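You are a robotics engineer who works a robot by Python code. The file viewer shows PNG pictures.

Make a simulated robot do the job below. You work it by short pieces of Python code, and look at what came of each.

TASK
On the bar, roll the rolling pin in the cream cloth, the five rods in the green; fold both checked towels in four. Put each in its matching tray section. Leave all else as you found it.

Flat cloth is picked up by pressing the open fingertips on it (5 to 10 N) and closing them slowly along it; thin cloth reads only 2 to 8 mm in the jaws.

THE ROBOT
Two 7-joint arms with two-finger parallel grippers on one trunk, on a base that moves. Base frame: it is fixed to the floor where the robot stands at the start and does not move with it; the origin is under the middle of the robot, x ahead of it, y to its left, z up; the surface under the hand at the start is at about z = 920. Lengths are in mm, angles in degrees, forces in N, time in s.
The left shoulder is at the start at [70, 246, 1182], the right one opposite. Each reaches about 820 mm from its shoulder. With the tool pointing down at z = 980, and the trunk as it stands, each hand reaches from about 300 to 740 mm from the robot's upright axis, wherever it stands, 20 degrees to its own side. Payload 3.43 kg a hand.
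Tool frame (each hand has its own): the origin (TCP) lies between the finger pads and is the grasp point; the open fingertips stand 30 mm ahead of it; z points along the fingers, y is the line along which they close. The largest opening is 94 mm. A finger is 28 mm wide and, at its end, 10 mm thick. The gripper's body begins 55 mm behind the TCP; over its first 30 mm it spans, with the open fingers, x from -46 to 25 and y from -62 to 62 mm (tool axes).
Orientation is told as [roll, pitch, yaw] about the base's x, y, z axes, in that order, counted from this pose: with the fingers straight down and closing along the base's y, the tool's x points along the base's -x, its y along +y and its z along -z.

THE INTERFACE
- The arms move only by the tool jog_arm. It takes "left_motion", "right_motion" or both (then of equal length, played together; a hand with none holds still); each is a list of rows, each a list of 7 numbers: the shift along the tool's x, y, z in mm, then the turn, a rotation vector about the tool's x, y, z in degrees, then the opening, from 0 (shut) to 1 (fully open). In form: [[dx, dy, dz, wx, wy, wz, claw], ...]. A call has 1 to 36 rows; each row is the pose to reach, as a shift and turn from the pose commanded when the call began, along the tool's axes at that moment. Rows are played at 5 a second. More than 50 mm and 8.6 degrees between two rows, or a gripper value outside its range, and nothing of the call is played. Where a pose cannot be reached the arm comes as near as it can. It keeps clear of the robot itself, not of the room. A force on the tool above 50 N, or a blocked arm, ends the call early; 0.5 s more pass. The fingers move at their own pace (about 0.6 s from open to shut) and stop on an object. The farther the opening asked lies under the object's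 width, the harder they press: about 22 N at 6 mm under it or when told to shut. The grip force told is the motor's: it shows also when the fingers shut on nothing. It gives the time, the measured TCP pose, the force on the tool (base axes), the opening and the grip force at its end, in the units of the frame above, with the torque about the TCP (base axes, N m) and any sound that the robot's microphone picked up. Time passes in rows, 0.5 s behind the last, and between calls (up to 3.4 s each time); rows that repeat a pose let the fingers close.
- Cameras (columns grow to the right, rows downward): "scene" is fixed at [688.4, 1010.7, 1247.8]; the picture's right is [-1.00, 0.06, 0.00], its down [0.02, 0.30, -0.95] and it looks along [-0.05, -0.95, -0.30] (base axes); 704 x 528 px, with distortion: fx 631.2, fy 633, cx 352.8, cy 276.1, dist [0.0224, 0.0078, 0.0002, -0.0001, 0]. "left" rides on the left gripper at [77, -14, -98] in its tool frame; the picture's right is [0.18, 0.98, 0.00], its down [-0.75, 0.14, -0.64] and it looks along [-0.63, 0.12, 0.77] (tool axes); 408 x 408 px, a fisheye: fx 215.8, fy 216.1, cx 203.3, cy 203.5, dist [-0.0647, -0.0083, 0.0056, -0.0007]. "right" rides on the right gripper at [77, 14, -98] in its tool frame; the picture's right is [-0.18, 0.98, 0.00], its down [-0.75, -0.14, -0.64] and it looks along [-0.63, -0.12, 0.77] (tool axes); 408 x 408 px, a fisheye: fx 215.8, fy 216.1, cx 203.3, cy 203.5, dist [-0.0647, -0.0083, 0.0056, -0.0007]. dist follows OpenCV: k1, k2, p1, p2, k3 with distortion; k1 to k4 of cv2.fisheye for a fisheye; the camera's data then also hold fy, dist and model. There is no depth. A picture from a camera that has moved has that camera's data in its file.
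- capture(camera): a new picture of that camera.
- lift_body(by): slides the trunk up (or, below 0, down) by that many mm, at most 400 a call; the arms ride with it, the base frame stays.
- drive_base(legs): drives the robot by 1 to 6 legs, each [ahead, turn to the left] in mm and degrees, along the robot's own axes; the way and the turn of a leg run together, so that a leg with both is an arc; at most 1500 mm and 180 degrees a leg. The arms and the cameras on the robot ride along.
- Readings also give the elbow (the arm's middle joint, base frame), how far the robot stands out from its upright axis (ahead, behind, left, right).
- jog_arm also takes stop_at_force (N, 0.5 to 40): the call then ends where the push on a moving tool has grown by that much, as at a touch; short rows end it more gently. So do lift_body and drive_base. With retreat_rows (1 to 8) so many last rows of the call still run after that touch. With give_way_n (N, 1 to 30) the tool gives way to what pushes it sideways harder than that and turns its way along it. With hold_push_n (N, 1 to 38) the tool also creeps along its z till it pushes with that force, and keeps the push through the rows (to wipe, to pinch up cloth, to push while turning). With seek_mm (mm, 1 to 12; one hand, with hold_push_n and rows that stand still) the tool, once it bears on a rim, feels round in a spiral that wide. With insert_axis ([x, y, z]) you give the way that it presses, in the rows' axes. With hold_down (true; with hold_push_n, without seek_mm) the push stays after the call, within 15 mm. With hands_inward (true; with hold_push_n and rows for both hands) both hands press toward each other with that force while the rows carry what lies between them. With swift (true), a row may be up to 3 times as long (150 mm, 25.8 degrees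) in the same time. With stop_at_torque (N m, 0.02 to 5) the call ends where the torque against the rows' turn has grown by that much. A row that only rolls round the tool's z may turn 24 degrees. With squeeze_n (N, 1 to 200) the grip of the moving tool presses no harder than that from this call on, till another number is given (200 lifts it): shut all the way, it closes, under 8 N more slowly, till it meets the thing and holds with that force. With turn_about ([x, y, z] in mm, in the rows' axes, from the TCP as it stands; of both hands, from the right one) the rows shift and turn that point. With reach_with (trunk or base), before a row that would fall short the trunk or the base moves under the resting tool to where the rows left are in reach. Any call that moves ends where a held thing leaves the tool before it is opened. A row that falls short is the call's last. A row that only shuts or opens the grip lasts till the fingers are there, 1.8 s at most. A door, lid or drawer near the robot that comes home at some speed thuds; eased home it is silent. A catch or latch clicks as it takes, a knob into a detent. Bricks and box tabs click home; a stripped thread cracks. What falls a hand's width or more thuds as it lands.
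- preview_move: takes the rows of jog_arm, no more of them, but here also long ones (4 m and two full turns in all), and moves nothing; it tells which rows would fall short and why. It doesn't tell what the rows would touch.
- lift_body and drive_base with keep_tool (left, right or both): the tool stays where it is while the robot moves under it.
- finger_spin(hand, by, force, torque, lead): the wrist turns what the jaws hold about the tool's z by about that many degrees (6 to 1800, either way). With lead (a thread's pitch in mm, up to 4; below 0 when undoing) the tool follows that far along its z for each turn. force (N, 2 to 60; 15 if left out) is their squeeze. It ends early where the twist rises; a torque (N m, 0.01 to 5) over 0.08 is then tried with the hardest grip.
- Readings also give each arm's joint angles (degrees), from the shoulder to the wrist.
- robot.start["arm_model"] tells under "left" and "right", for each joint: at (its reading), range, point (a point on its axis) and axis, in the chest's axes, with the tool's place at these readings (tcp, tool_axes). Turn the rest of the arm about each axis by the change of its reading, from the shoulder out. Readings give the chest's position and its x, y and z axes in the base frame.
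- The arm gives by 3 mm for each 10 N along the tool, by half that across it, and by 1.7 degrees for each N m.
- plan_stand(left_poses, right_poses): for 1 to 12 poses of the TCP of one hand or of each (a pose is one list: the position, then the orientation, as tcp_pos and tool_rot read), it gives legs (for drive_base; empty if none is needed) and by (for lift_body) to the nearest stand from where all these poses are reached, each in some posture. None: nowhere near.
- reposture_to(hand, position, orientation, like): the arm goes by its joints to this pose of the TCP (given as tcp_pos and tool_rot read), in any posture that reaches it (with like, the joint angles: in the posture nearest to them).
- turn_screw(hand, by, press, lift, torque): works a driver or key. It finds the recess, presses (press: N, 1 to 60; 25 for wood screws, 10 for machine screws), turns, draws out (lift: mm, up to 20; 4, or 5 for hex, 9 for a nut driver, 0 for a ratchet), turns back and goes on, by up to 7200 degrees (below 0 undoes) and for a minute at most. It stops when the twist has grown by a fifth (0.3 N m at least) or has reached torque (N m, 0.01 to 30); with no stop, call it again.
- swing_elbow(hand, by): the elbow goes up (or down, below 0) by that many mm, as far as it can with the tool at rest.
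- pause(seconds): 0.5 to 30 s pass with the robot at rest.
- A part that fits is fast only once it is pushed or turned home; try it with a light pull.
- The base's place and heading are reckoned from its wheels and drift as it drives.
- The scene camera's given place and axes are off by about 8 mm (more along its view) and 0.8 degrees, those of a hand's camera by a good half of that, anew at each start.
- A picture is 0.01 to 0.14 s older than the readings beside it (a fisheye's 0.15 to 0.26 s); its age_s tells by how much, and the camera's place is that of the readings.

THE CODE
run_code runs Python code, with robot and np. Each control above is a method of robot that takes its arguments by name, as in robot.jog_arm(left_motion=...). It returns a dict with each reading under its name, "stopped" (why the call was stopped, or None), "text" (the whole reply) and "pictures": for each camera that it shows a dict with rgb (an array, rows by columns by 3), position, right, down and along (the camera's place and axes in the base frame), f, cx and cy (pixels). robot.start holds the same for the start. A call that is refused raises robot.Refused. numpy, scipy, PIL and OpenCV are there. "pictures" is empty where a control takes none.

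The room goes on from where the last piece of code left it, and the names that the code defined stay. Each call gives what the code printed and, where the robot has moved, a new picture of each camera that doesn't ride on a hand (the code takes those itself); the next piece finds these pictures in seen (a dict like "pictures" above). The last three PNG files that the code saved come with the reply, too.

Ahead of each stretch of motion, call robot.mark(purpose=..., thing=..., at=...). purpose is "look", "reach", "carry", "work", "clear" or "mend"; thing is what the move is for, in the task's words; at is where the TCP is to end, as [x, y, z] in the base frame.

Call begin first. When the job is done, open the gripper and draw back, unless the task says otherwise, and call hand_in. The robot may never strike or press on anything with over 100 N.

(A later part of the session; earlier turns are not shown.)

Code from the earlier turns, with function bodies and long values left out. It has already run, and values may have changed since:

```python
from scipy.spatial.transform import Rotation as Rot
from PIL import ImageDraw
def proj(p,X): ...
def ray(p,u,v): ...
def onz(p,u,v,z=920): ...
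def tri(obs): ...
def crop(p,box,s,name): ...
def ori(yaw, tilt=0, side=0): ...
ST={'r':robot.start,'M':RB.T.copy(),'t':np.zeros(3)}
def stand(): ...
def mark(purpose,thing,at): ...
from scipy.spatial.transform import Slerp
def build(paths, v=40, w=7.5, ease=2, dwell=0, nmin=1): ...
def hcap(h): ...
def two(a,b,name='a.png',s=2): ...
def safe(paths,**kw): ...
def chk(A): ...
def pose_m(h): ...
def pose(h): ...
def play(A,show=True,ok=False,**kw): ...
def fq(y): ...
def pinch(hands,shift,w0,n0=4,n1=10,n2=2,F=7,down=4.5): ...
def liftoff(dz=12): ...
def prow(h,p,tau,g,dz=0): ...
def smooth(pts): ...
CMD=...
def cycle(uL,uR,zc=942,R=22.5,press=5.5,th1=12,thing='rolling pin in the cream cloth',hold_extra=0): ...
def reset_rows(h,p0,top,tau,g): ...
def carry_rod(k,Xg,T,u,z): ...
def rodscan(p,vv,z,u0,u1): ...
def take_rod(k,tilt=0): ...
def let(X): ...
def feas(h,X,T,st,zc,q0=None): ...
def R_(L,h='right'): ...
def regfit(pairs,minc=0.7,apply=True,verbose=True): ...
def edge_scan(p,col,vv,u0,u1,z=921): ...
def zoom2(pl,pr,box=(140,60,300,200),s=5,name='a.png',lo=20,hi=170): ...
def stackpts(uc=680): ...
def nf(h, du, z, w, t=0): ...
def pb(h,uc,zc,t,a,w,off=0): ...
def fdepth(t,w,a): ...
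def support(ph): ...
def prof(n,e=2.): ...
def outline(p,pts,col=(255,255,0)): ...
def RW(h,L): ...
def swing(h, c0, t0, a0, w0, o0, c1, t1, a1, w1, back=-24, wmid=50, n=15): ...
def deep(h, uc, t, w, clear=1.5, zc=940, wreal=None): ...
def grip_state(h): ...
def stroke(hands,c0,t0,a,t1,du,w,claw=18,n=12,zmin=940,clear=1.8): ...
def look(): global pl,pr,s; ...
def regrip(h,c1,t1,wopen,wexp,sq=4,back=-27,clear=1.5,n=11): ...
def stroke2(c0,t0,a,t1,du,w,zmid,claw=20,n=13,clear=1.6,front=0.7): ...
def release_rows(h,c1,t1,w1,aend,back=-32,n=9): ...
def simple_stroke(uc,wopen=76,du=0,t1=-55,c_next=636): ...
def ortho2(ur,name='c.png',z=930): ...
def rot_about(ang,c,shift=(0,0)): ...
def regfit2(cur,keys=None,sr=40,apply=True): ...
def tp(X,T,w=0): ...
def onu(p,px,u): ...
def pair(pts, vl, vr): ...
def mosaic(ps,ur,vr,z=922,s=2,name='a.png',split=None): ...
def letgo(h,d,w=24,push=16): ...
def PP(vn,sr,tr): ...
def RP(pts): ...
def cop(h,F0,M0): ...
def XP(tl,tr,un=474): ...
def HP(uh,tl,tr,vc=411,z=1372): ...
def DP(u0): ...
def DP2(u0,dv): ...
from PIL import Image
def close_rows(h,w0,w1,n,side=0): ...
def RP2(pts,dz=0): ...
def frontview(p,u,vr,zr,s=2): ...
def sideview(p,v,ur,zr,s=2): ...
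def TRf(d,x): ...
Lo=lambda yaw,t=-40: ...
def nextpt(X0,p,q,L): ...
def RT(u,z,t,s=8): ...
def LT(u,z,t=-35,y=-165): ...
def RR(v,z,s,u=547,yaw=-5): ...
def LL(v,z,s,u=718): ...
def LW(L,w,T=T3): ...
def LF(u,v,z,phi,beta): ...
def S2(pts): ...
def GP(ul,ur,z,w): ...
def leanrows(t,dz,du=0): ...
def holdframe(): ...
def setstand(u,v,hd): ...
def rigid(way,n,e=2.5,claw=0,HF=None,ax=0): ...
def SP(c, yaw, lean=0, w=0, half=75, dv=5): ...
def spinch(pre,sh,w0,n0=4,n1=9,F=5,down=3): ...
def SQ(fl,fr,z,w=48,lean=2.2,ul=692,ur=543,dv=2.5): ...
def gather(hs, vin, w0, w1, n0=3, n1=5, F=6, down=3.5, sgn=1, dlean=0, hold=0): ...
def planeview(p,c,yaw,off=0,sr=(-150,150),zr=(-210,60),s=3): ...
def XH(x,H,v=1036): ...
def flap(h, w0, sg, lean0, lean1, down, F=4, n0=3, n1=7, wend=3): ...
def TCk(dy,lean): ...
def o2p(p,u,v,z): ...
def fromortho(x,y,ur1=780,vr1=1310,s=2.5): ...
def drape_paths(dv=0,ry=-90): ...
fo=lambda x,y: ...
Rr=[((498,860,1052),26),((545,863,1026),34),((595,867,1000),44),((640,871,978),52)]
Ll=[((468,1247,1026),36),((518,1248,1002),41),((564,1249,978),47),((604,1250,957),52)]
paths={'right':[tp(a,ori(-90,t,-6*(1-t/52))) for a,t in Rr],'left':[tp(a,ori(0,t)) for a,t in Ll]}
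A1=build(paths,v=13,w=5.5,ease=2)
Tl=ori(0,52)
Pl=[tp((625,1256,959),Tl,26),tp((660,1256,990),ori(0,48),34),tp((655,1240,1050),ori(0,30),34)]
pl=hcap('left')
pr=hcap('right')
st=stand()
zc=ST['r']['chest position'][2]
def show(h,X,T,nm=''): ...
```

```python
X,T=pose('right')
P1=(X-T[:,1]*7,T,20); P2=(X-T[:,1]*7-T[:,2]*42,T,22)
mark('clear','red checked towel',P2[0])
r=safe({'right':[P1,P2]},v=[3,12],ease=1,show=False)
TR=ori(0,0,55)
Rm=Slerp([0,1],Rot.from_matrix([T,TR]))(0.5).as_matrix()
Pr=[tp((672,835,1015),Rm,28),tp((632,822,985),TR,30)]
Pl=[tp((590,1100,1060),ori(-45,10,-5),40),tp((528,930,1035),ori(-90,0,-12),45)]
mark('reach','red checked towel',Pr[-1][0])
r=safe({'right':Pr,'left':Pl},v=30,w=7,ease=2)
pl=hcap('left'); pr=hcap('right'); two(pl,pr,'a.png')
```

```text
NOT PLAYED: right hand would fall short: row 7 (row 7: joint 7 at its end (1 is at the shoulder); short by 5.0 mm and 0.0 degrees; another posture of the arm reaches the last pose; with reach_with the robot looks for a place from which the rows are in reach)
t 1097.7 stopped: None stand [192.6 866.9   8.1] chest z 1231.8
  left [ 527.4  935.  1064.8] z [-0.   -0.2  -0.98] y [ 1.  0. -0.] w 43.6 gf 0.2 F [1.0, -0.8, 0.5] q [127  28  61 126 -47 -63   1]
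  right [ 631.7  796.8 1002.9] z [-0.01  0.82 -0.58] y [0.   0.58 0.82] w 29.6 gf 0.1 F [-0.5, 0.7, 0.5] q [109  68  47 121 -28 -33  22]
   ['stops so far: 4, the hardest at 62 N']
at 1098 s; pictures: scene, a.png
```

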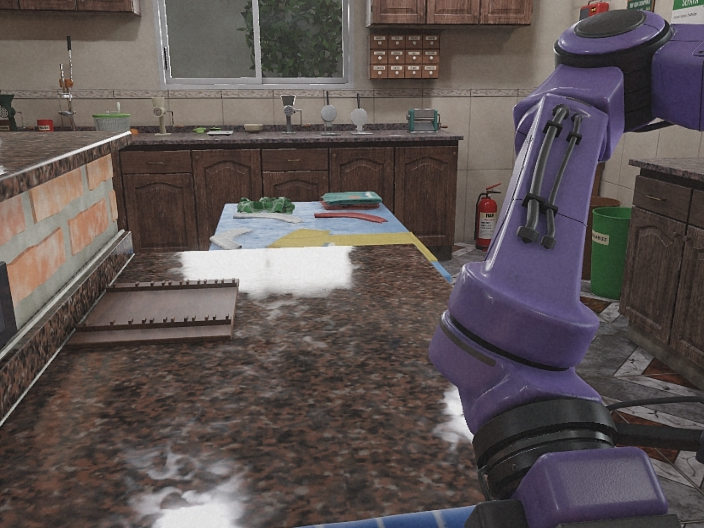

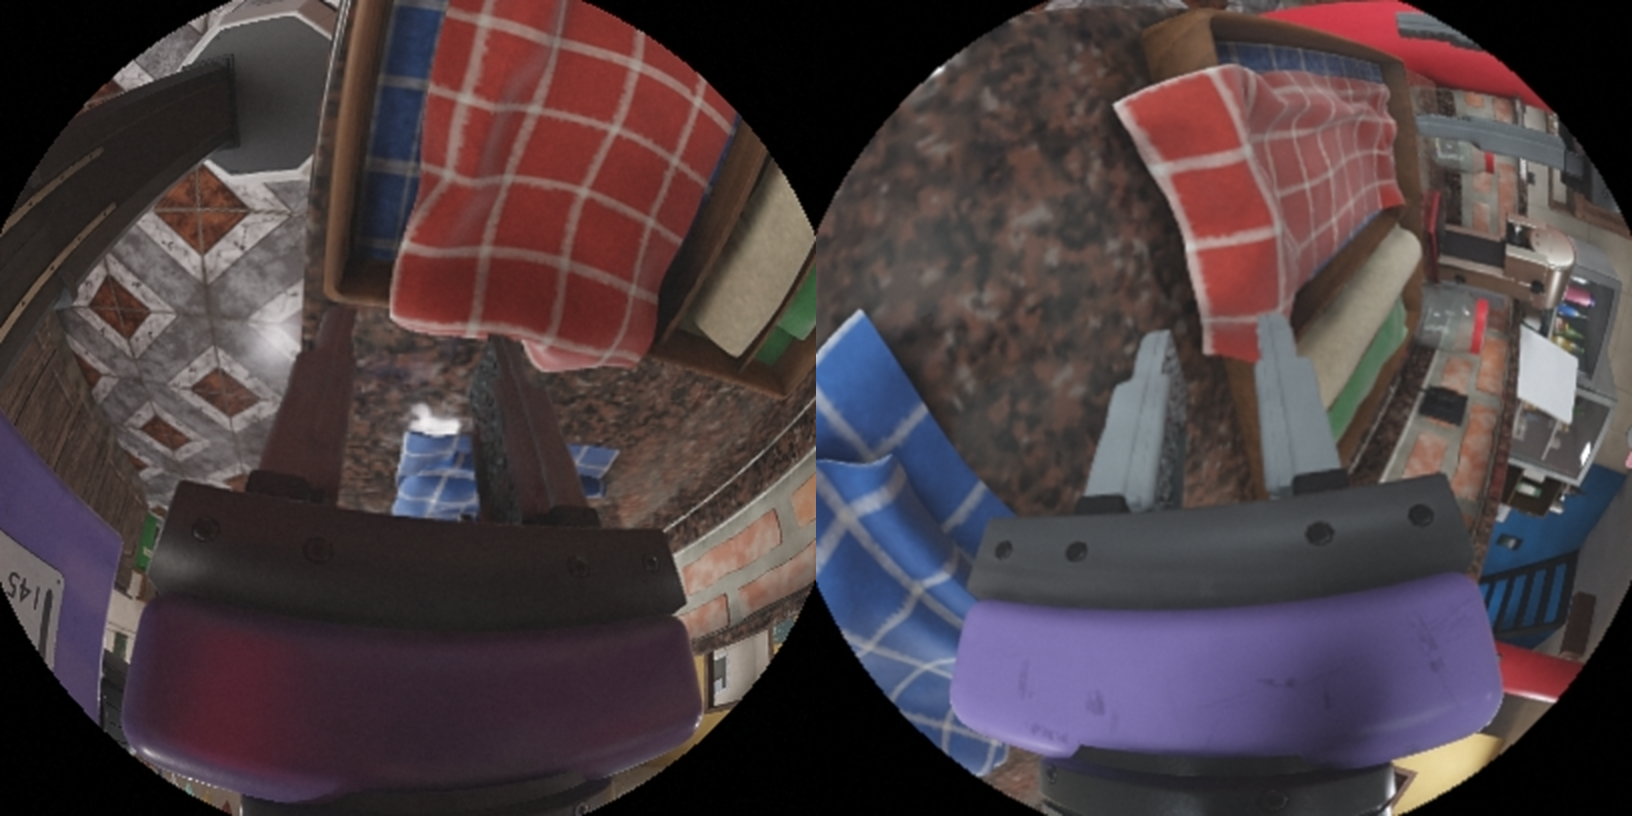

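```python
pl=hcap('left'); pr=hcap('right')
crop(pr,(130,10,270,200),7,'a.png'); crop(pl,(170,100,350,200),8,'b.png')
mosaic([pl,pr],(480,730),(810,1000),z=950,s=3.2,name='c.png')
```

```text
at 1098 s; pictures: a.png, b.png, c.png
```

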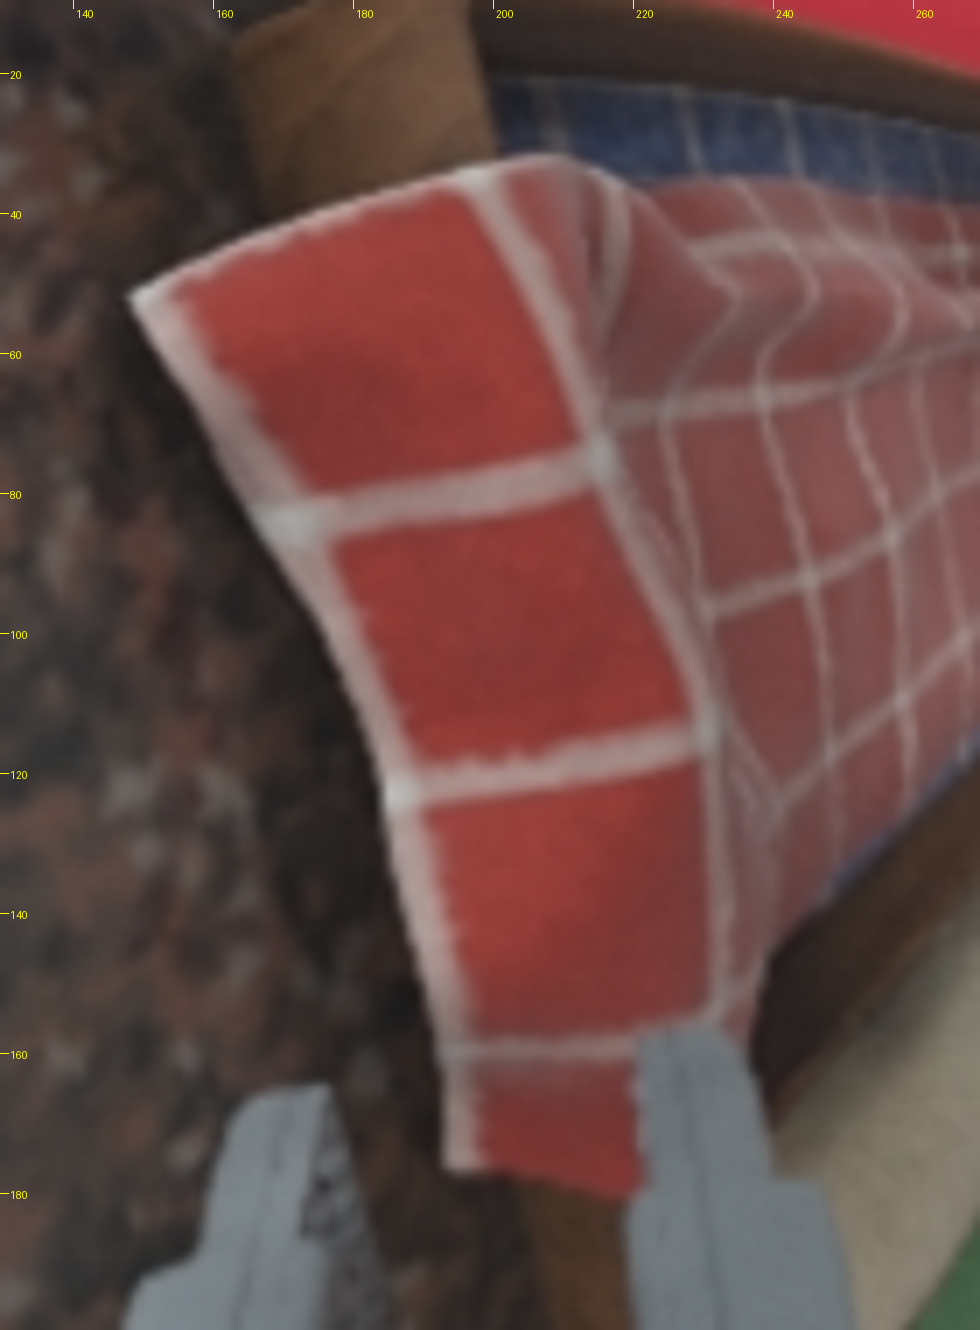

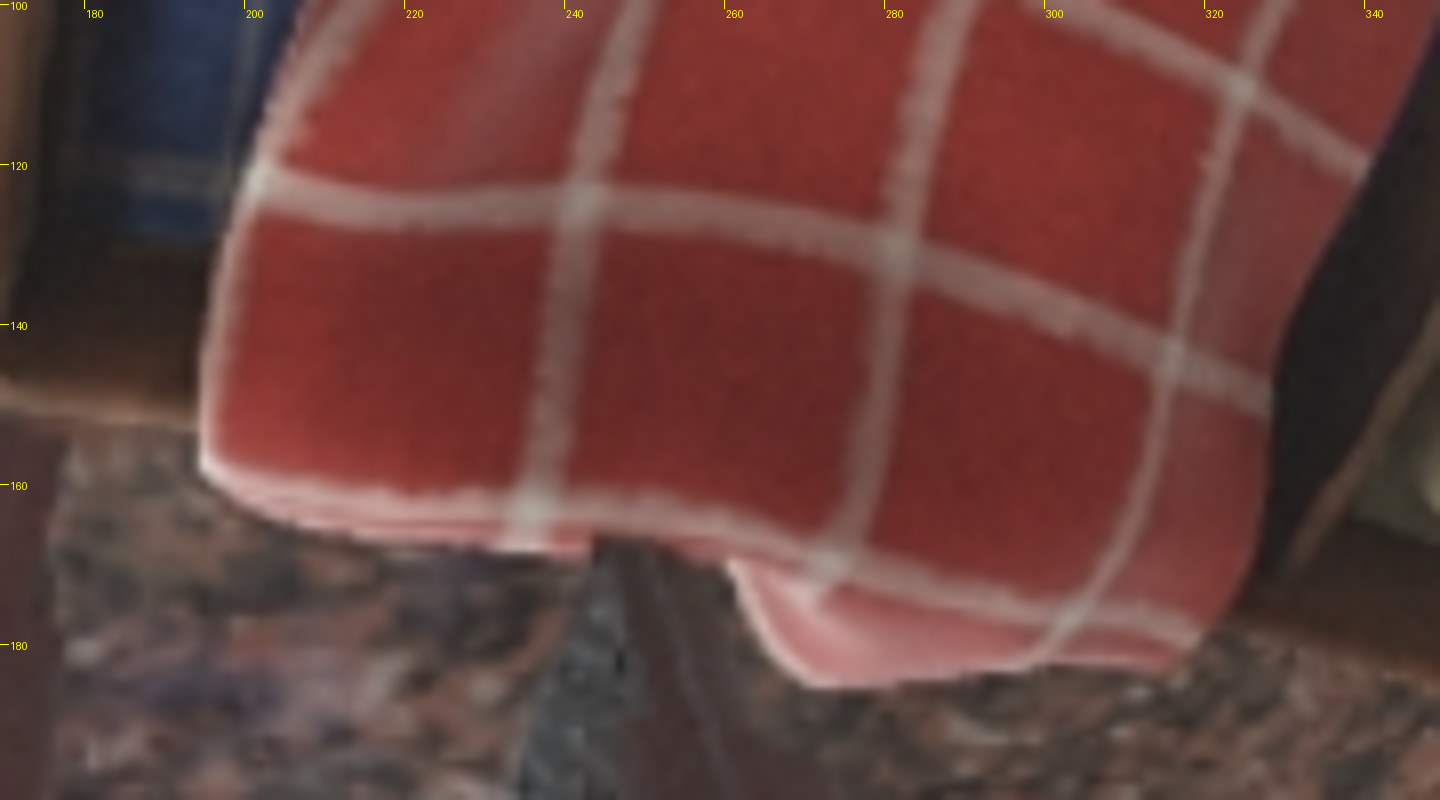

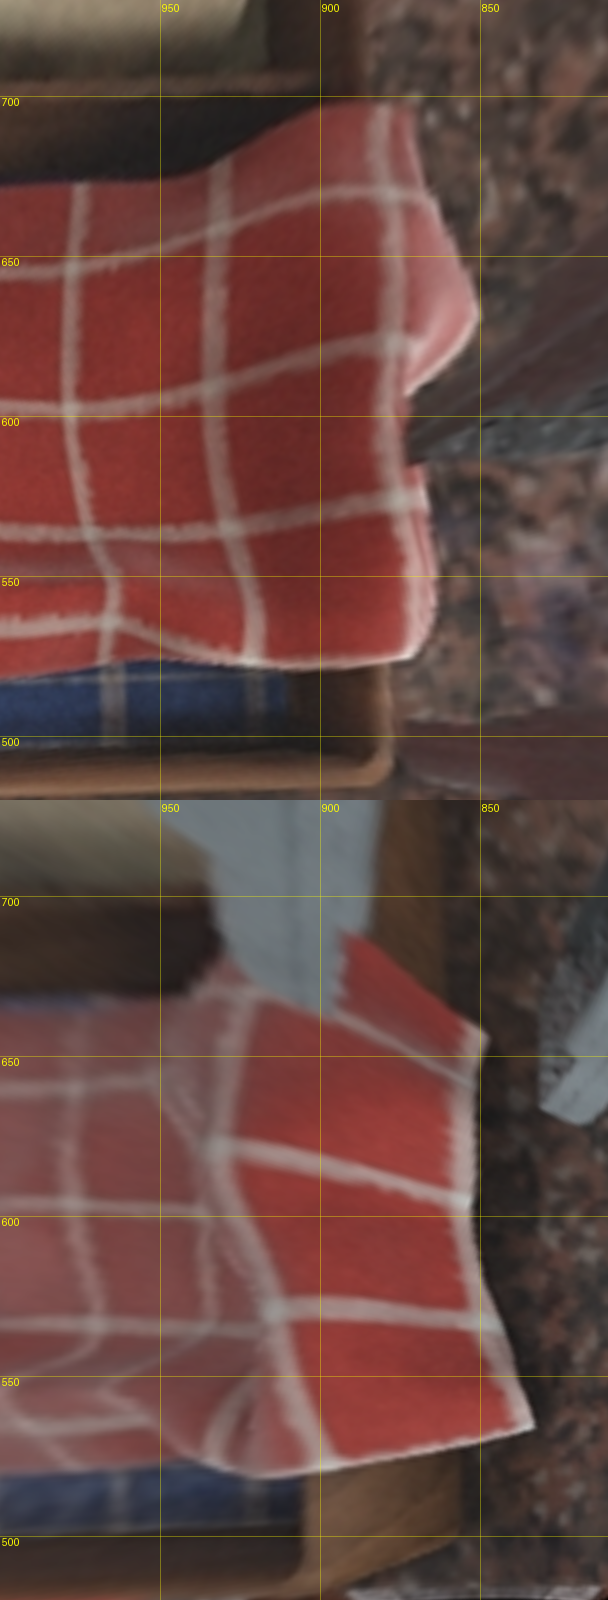

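```python
top={}
for nm,a,b in [('f',(196,157),(197,35)),('5',(235.5,163),(215,75)),('6',(273,169),(231,115)),('7',(303,176),(230,157))]:
    Pp,res=tri([(pl,*a),(pr,*b)]); top[nm]=Pp; print(nm,np.round(Pp,1),res)
o=pr['position']
for nm,px in [('f',(151,53)),('5',(170,85)),('6',(187,123)),('7',(195,159.5))]:
    d=ray(pr,*px); w=top[nm]-o; b=d@w; 
    for L in (40,43):
        disc=b*b-(w@w-L*L)
        print(nm,L,[np.round(o+(b+s*np.sqrt(max(disc,0)))*d,0) for s in(-1,1)],round(disc))
print(tri([(pl,271,185),(pr,190,140)]))
print([np.round(onz(pr,195,176,z)) for z in (925,935,945)])
```

```text
f [525.  882.5 960.5] [array([-0.1, -0. ]), array([0. , 0.1])]
5 [567.8 888.6 966.1] [array([ 0., -0.]), array([-0., -0.])]
6 [609.9 895.4 971.4] [array([0.4, 0.2]), array([-0.3, -0.4])]
7 [655.9 891.5 965.7] [array([0.2, 0.2]), array([-0.2, -0.2])]
f 40 [array([533., 852., 932.]), array([533., 852., 932.])] -207
f 43 [array([534., 848., 937.]), array([533., 857., 927.])] 42
5 40 [array([569., 860., 937.]), array([569., 860., 937.])] -60
5 43 [array([567., 850., 947.]), array([570., 870., 928.])] 189
6 40 [array([610., 867., 940.]), array([610., 867., 940.])] -196
6 43 [array([608., 862., 945.]), array([612., 872., 935.])] 53
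7 40 [array([644., 858., 948.]), array([659., 879., 928.])] 279
7 43 [array([641., 854., 952.]), array([662., 884., 924.])] 528
(array([625.05, 854.88, 952.25]), [array([-2.6, -1.6]), array([2.7, 3.6])])
[array([679., 876., 925.]), array([671., 866., 935.]), array([662., 855., 945.])]
at 1098 s; pictures: none, as the robot has not moved
```

```python
TL=ori(-90)
mark('reach','red checked towel',tp((598,978,934),TL)[0])
r=safe({'left':[tp((592,975,985),ori(-90,0,-3),84),tp((598,978,934),TL,90)]},v=[22,12],ease=2,show=False)
assert r
X,T=pose('left')
mark('work','red checked towel',X+np.array([0,24,-3]))
rw=[(X+np.array([0,0,-d]),T,90/94) for d in (1.5,3,3)]+[(X+np.array([0,24*k/7,-3]),T,90/94) for k in range(1,8)]
r=play({'left':rw+[rw[-1]]},hold_push_n=4); CMD['left']=None
pl=hcap('left'); pr=hcap('right'); two(pl,pr,'a.png')
```

```text
['stops so far: 4, the hardest at 62 N']
t 1103.3 stopped: None stand [192.6 866.9   8.1] chest z 1233.0
  left [ 598.4 1001.8  958.2] z [ 0.01 -0.01 -1.  ] y [1.   0.   0.01] w 87.2 gf 0.8 F [-0.7, -3.1, 5.9] q [116  23  49 112 -59 -64  -5]
  right [ 631.6  796.9 1003.3] z [-0.    0.82 -0.58] y [0.   0.58 0.82] w 29.6 gf 0.1 F [-1.0, 0.7, 0.4] q [109  68  47 121 -28 -32  22]
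   ['stops so far: 4, the hardest at 62 N']
at 1103 s; pictures: scene, a.png
```

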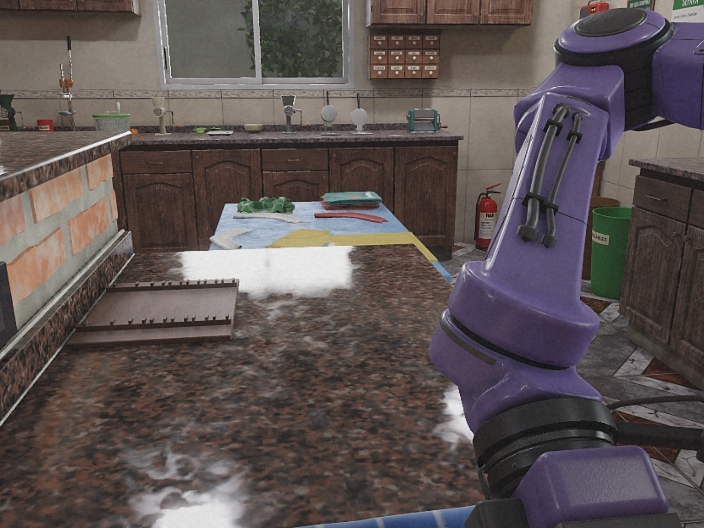

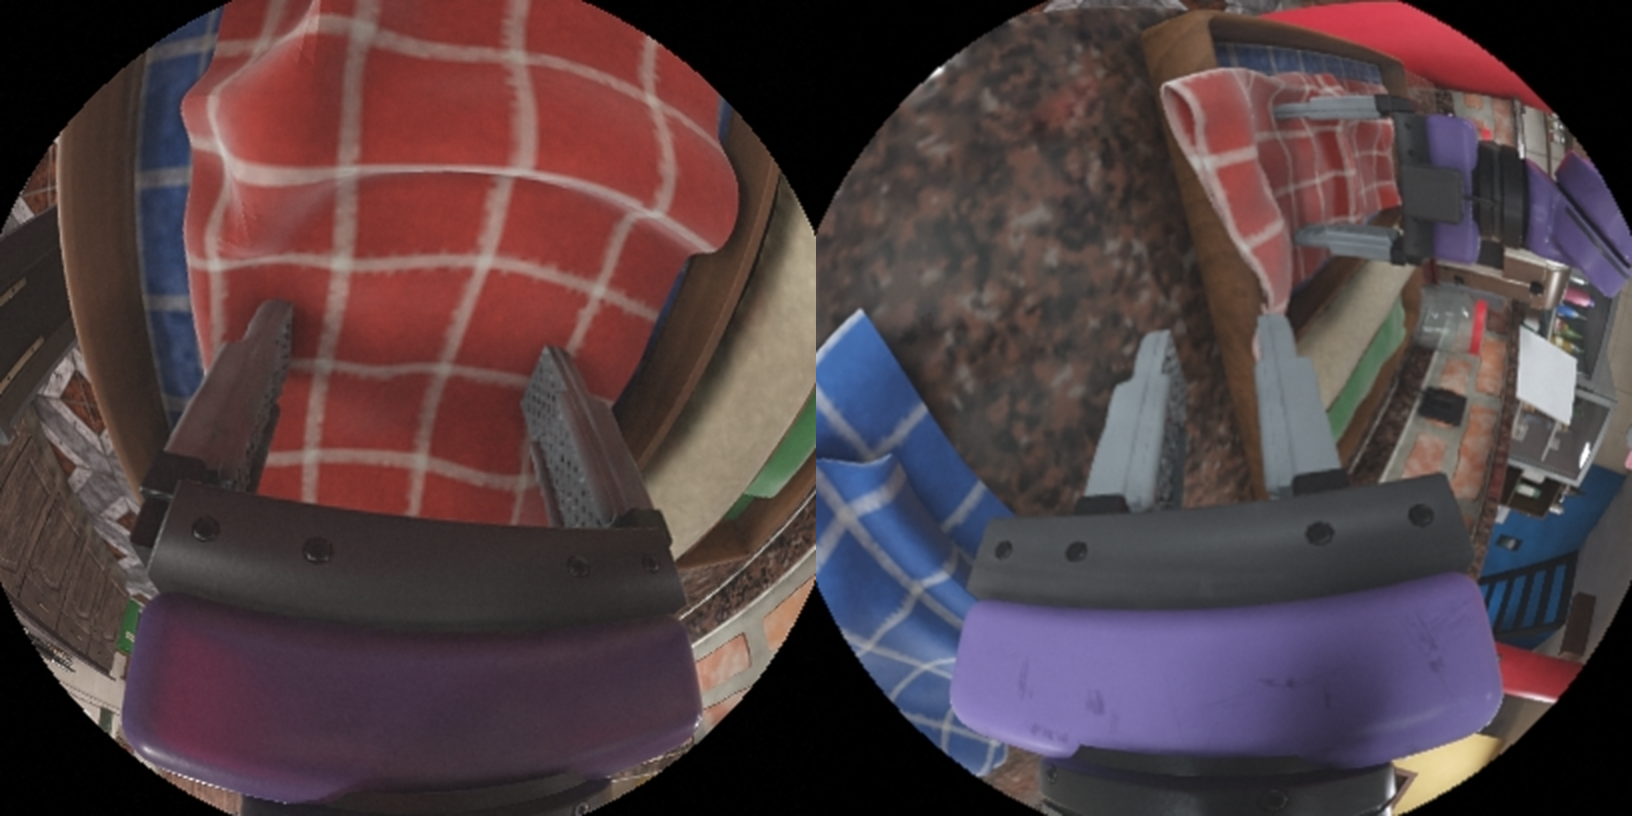

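```python
pr=hcap('right')
im=crop(pr,(150,20,270,200),7,'a.png')
im=Image.open('a.png').convert('RGB'); d=ImageDraw.Draw(im)
for (vv,zz,col) in [(887,957,'cyan'),(887,920,'yellow')]:
    pts=[proj(pr,np.array([u,vv+0.0,zz])) for u in range(490,720,10)]
    d.line([((p[0]-150)*7,(p[1]-20)*7) for p in pts],fill=col,width=1)
    for u in (525,570,610,655,680):
        p=proj(pr,np.array([u,vv,zz],float)); d.text(((p[0]-150)*7,(p[1]-20)*7),str(u),fill=col)
im.save('a.png'); print(pr['position'])
```

```text
[ 550.48  722.96 1074.02]
at 1104 s; pictures: a.png
```

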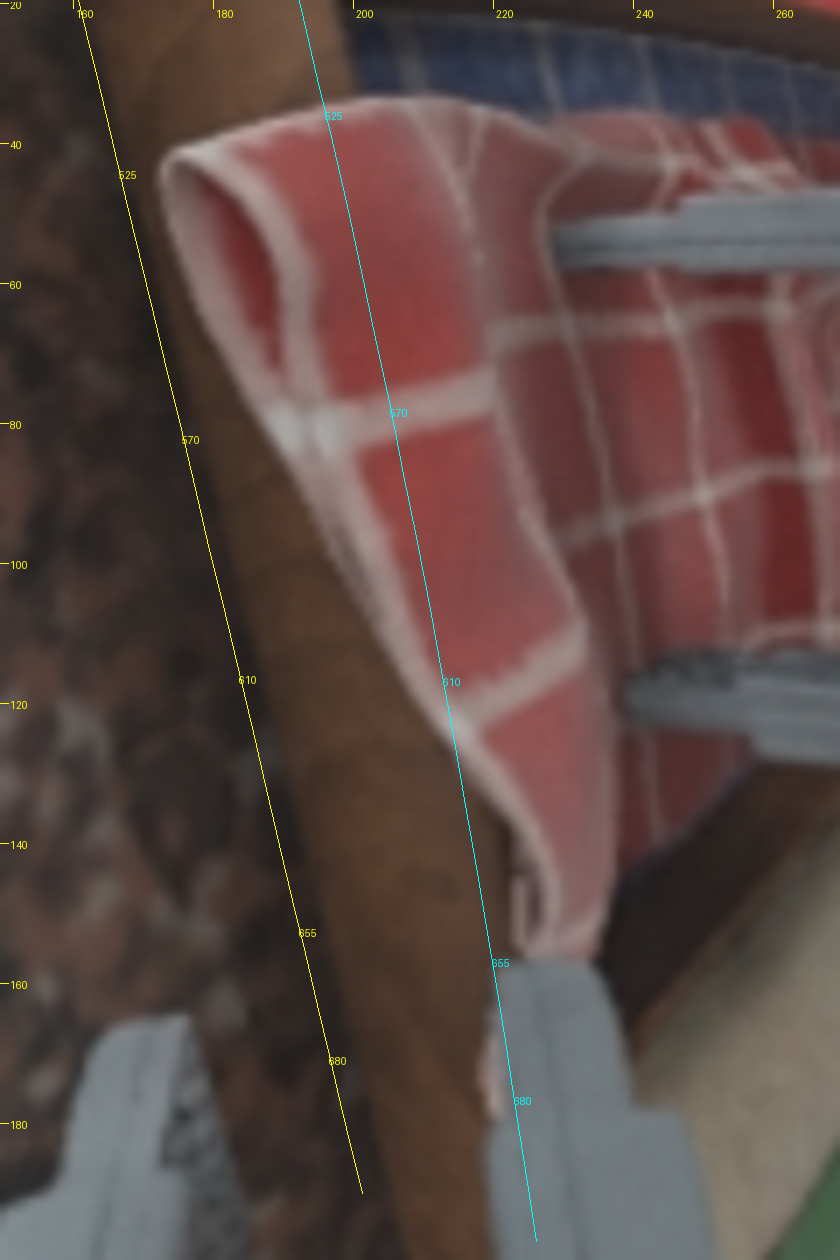

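```python
TR=ori(0,0,55)
def Qp(u,v,z,w,T=TR): return tp(np.array([u,v,z])+T[:,1]*max(w,3)/2,T,w)
Pr=[Qp(606,848,950,34),Qp(604,878,949,34),Qp(604,884,967,34),Qp(608,903,987,34),Qp(632,909,993,34)]
mark('reach','red checked towel',Pr[-1][0])
r=safe({'right':Pr},v=[14,9,7,8,8],ease=1)
pl=hcap('left'); pr=hcap('right'); two(pl,pr,'a.png'); crop(pr,(130,60,290,260),6,'b.png')
```

```text
t 1107.9 stopped: None stand [192.6 866.9   8.1] chest z 1231.7
  left [ 598.6 1002.5  958.1] z [ 0.01 -0.01 -1.  ] y [1.   0.   0.01] w 89.0 gf 0.1 F [0.4, -0.8, 6.3] q [116  23  49 112 -58 -64  -5]
  right [ 632.2  894.5 1024.2] z [-0.    0.82 -0.57] y [0.   0.57 0.82] w 32.4 gf 0.1 F [-1.3, 0.2, 0.1] q [110  49  51 119 -28 -19  29]
   ['stops so far: 4, the hardest at 62 N']
at 1108 s; pictures: scene, a.png, b.png
```

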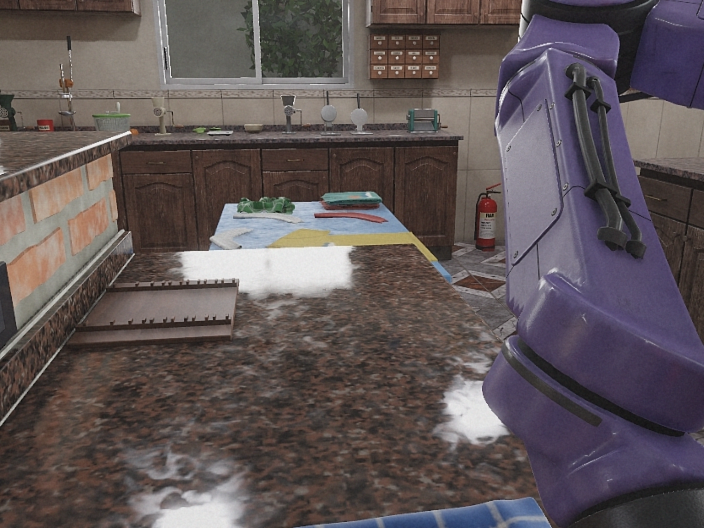

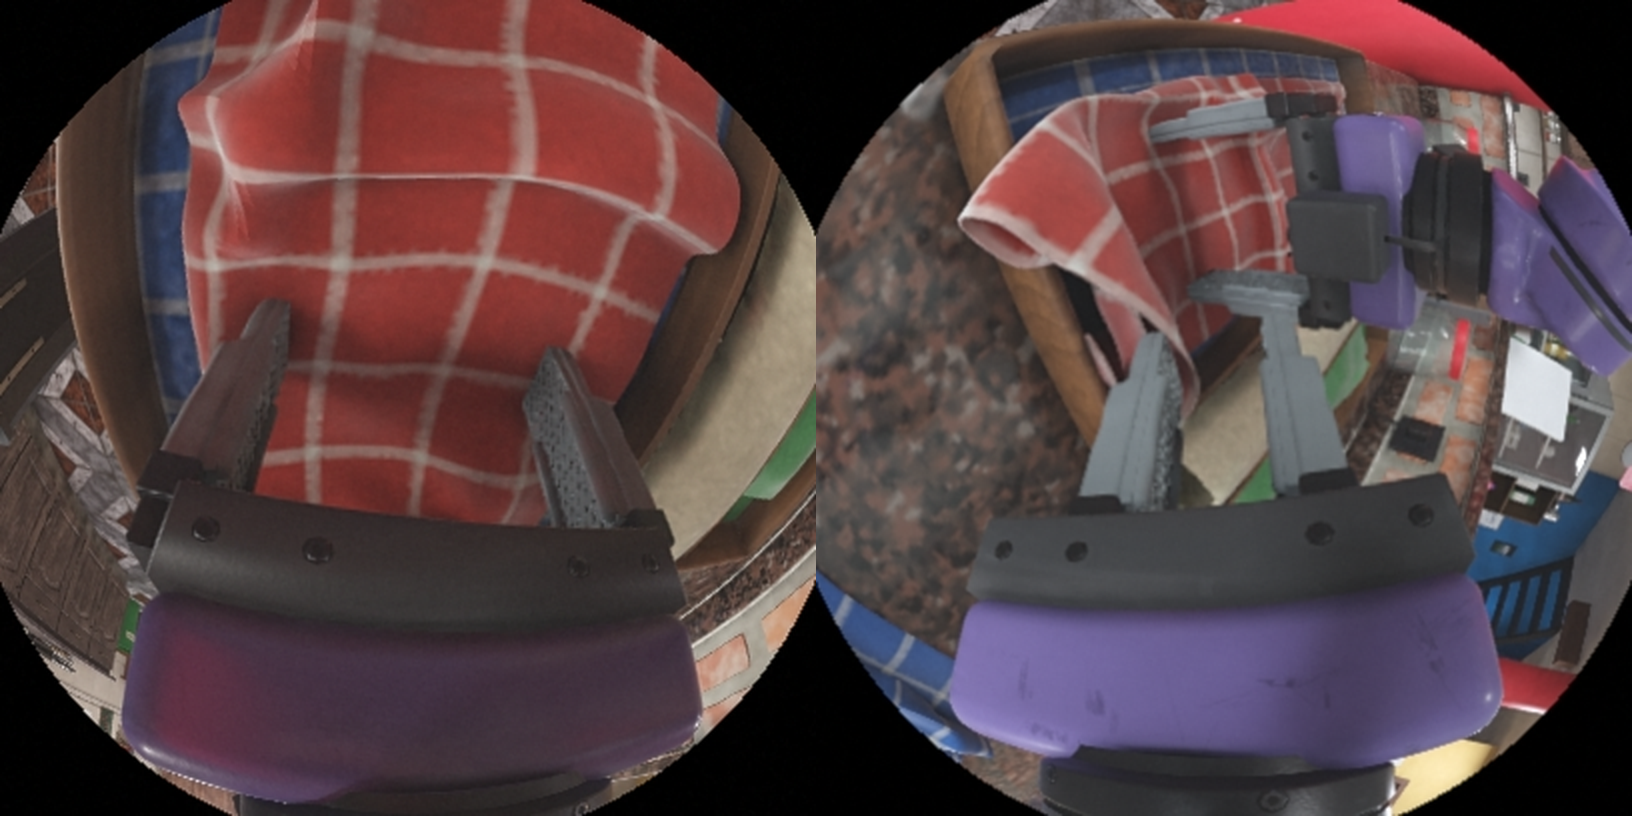

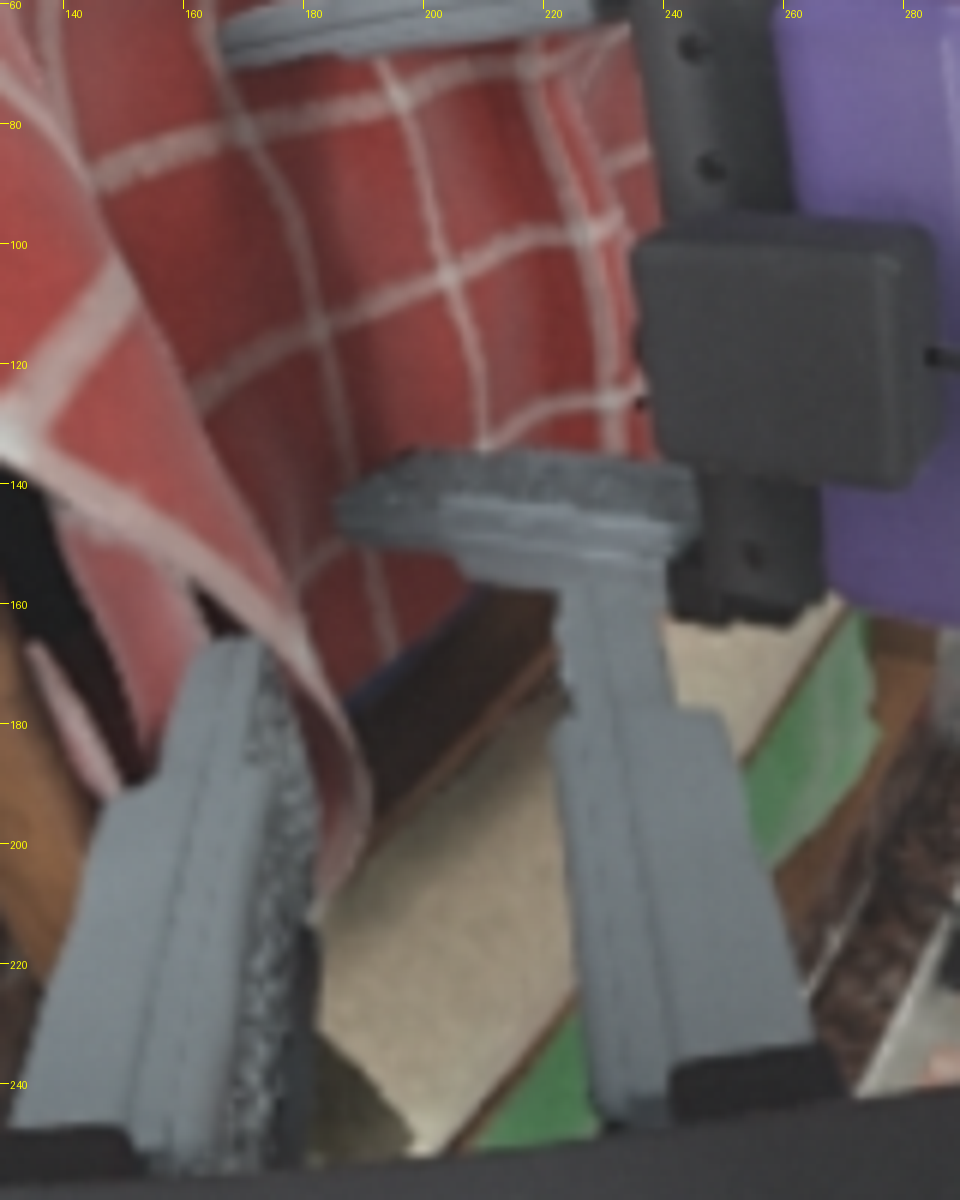

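```python
pr=hcap('right')
crop(pr,(60,70,210,230),7,'a.png')
im=Image.open('a.png').convert('RGB'); a=np.array(im).astype(float)/255; im=Image.fromarray((255*a**0.7).astype(np.uint8)); d=ImageDraw.Draw(im)
for (vv,zz,col) in [(887,957,'cyan'),(900,957,'lime')]:
    pts=[proj(pr,np.array([u,vv+0.0,zz])) for u in range(490,720,10)]
    d.line([((p[0]-60)*7,(p[1]-70)*7) for p in pts],fill=col,width=1)
    for u in (525,550,575,600,625,650,675):
        p=proj(pr,np.array([u,vv,zz],float)); d.text(((p[0]-60)*7,(p[1]-70)*7),str(u),fill=col)
im.save('a.png'); print(pr['position'])
```

```text
[ 550.76  819.69 1094.2 ]
at 1108 s; pictures: a.png
```

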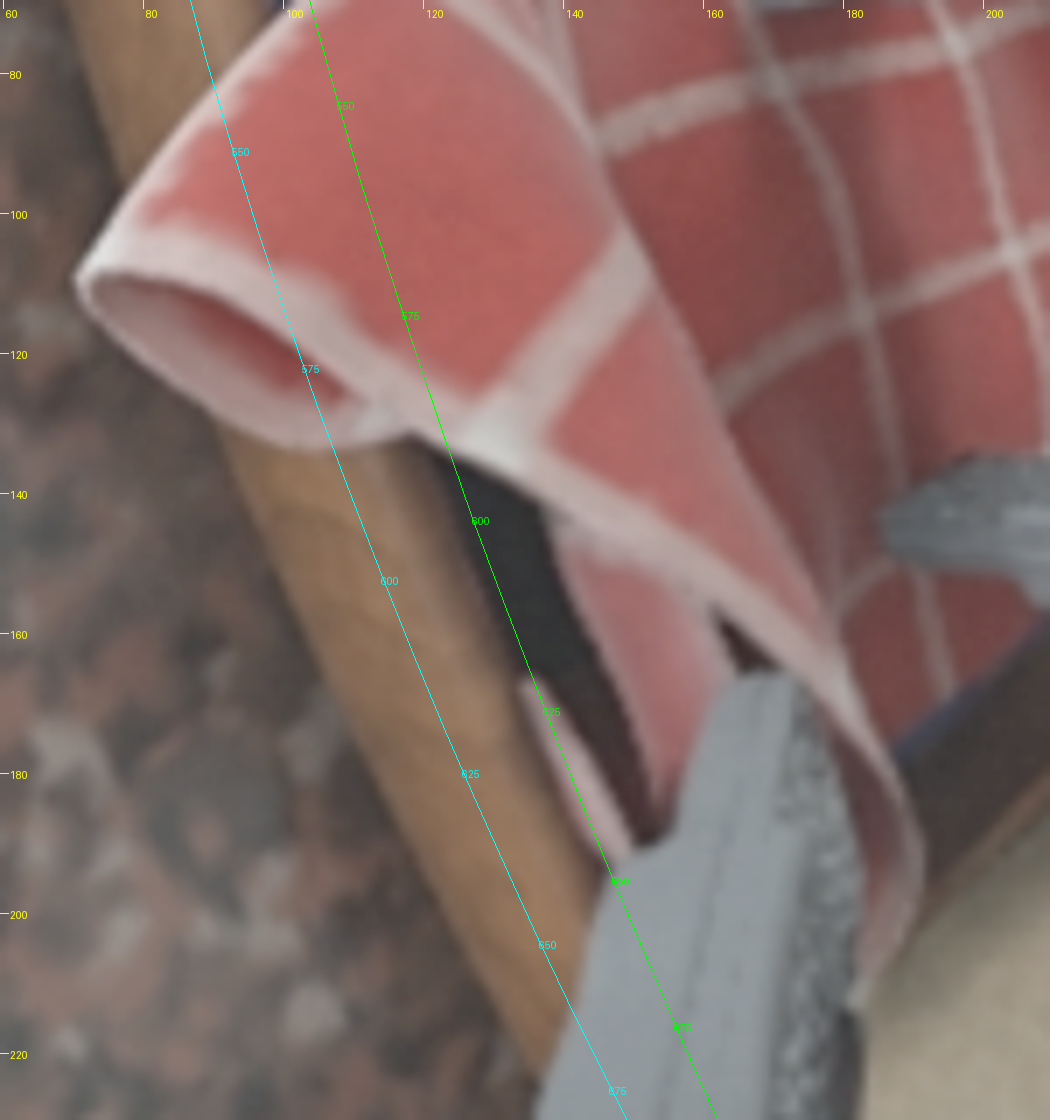

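```python
Pr=[Qp(636,893,972,34),Qp(650,860,968,34),Qp(672,835,965,34)]
Pl=[tp((598,1001,950),TL,88),tp((570,970,1000),TL,60),tp((535,905,1005),TL,36)]
mark('reach','red checked towel',tp((535,885,960),TL)[0])
r=safe({'right':Pr,'left':Pl},v=[8,18,18],ease=2)
pl=hcap('left'); pr=hcap('right'); two(pl,pr,'a.png')
mosaic([pl,pr],(480,730),(820,980),z=962,s=3.4,name='c.png')
```

```text
t 1111.1 stopped: None stand [192.6 866.9   8.1] chest z 1231.8
  left [ 535.   904.9 1033.8] z [-0. -0. -1.] y [ 1.  0. -0.] w 37.4 gf 0.0 F [1.3, -0.2, 0.8] q [126  11  60 117 -44 -68   8]
  right [671.7 819.4 995.5] z [ 0.    0.82 -0.57] y [-0.    0.57  0.82] w 32.4 gf 0.0 F [-1.4, 0.4, 0.5] q [102  60  55 112 -22 -33  19]
   ['stops so far: 4, the hardest at 62 N']
at 1111 s; pictures: scene, a.png, c.png
```

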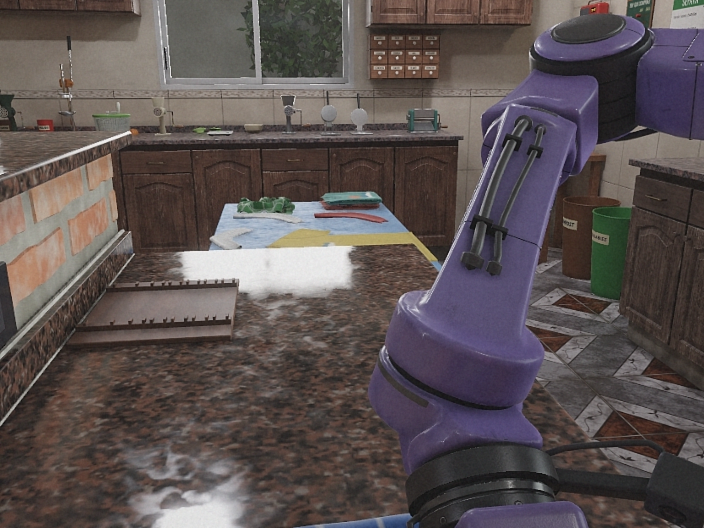

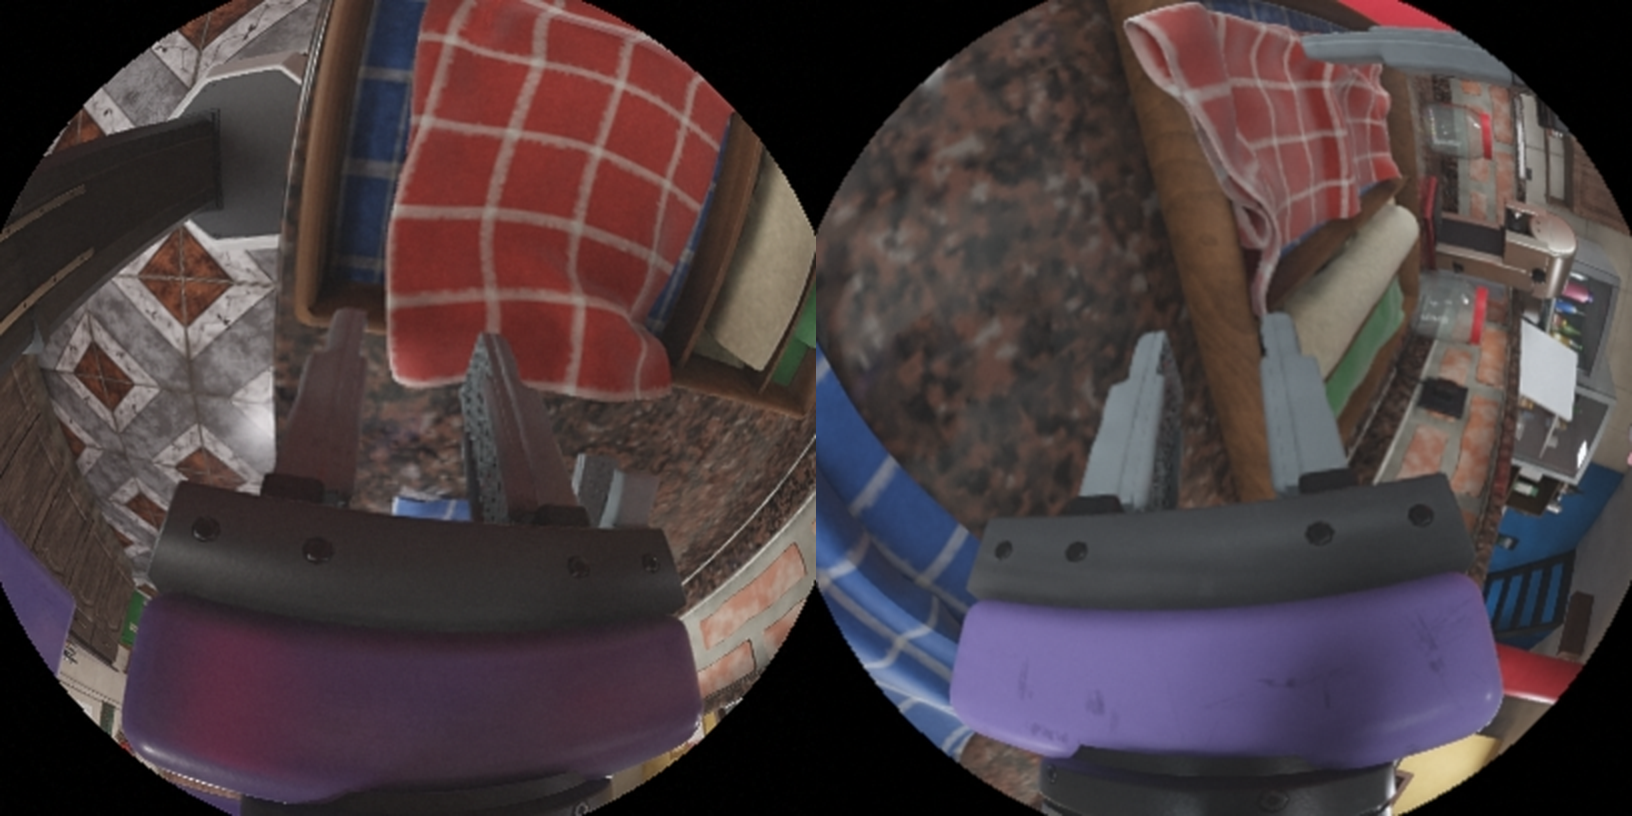

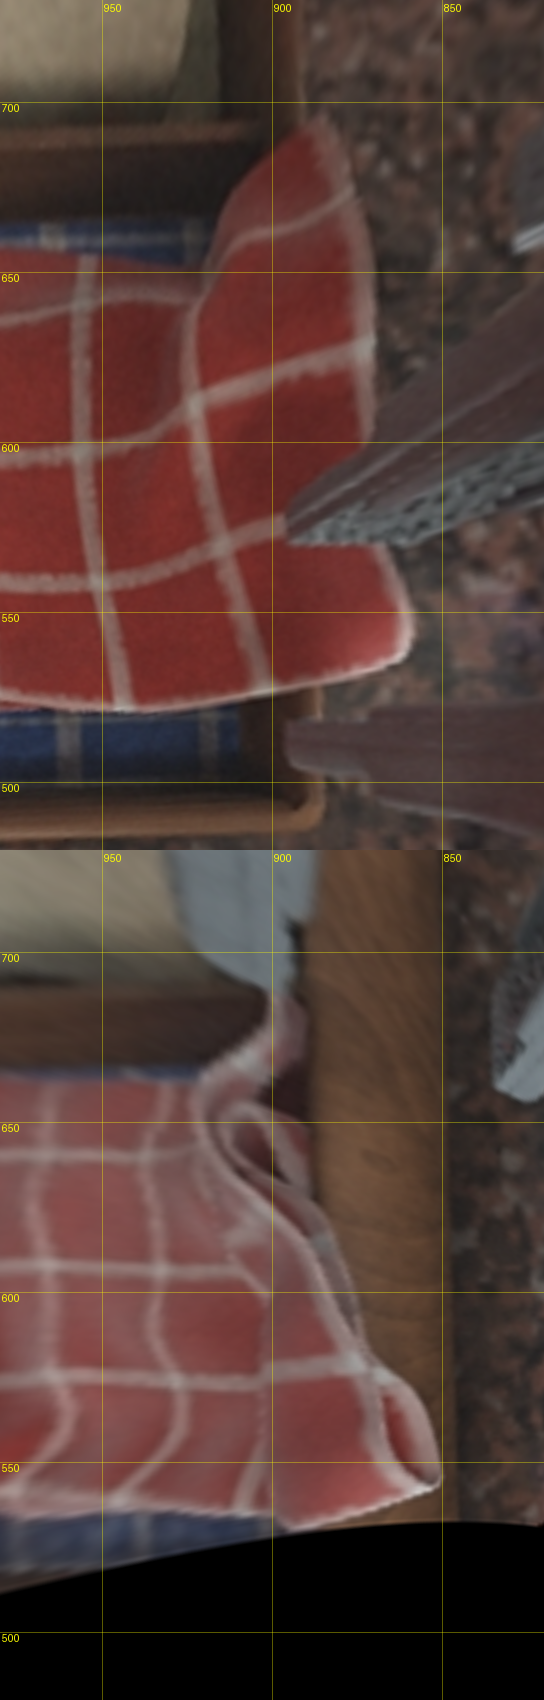

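```python
mark('reach','red checked towel',tp((538,889,960),TL)[0])
r=safe({'left':[tp((537,892,980),TL,30),tp((537,889,962),TL,30)]},v=[12,8],ease=1,show=False); assert r
mark('work','red checked towel',tp((550,889,958),TL)[0])
r=play(flap('left',30,-1,0,0,4,n1=8),hold_push_n=4); CMD['left']=None
X,T=pose_m('left'); print(X+30*T[:,2])
pl=hcap('left'); pr=hcap('right'); two(pl,pr,'a.png')
```

```text
['stops so far: 4, the hardest at 62 N']
t 1115.4 stopped: None stand [192.6 866.9   8.1] chest z 1232.2
  left [550.1 888.9 992.7] z [ 0.  0. -1.] y [1. 0. 0.] w 8.6 gf 19.9 F [-1.3, 0.2, 3.7] q [121   5  57 111 -49 -64   8]
  right [671.6 819.8 996.1] z [ 0.    0.82 -0.57] y [-0.    0.57  0.82] w 32.4 gf 0.1 F [-1.3, 0.2, 0.1] q [102  60  55 112 -22 -33  19]
   ['stops so far: 4, the hardest at 62 N']
[550.18 888.94 962.7 ]
at 1115 s; pictures: scene, a.png
```

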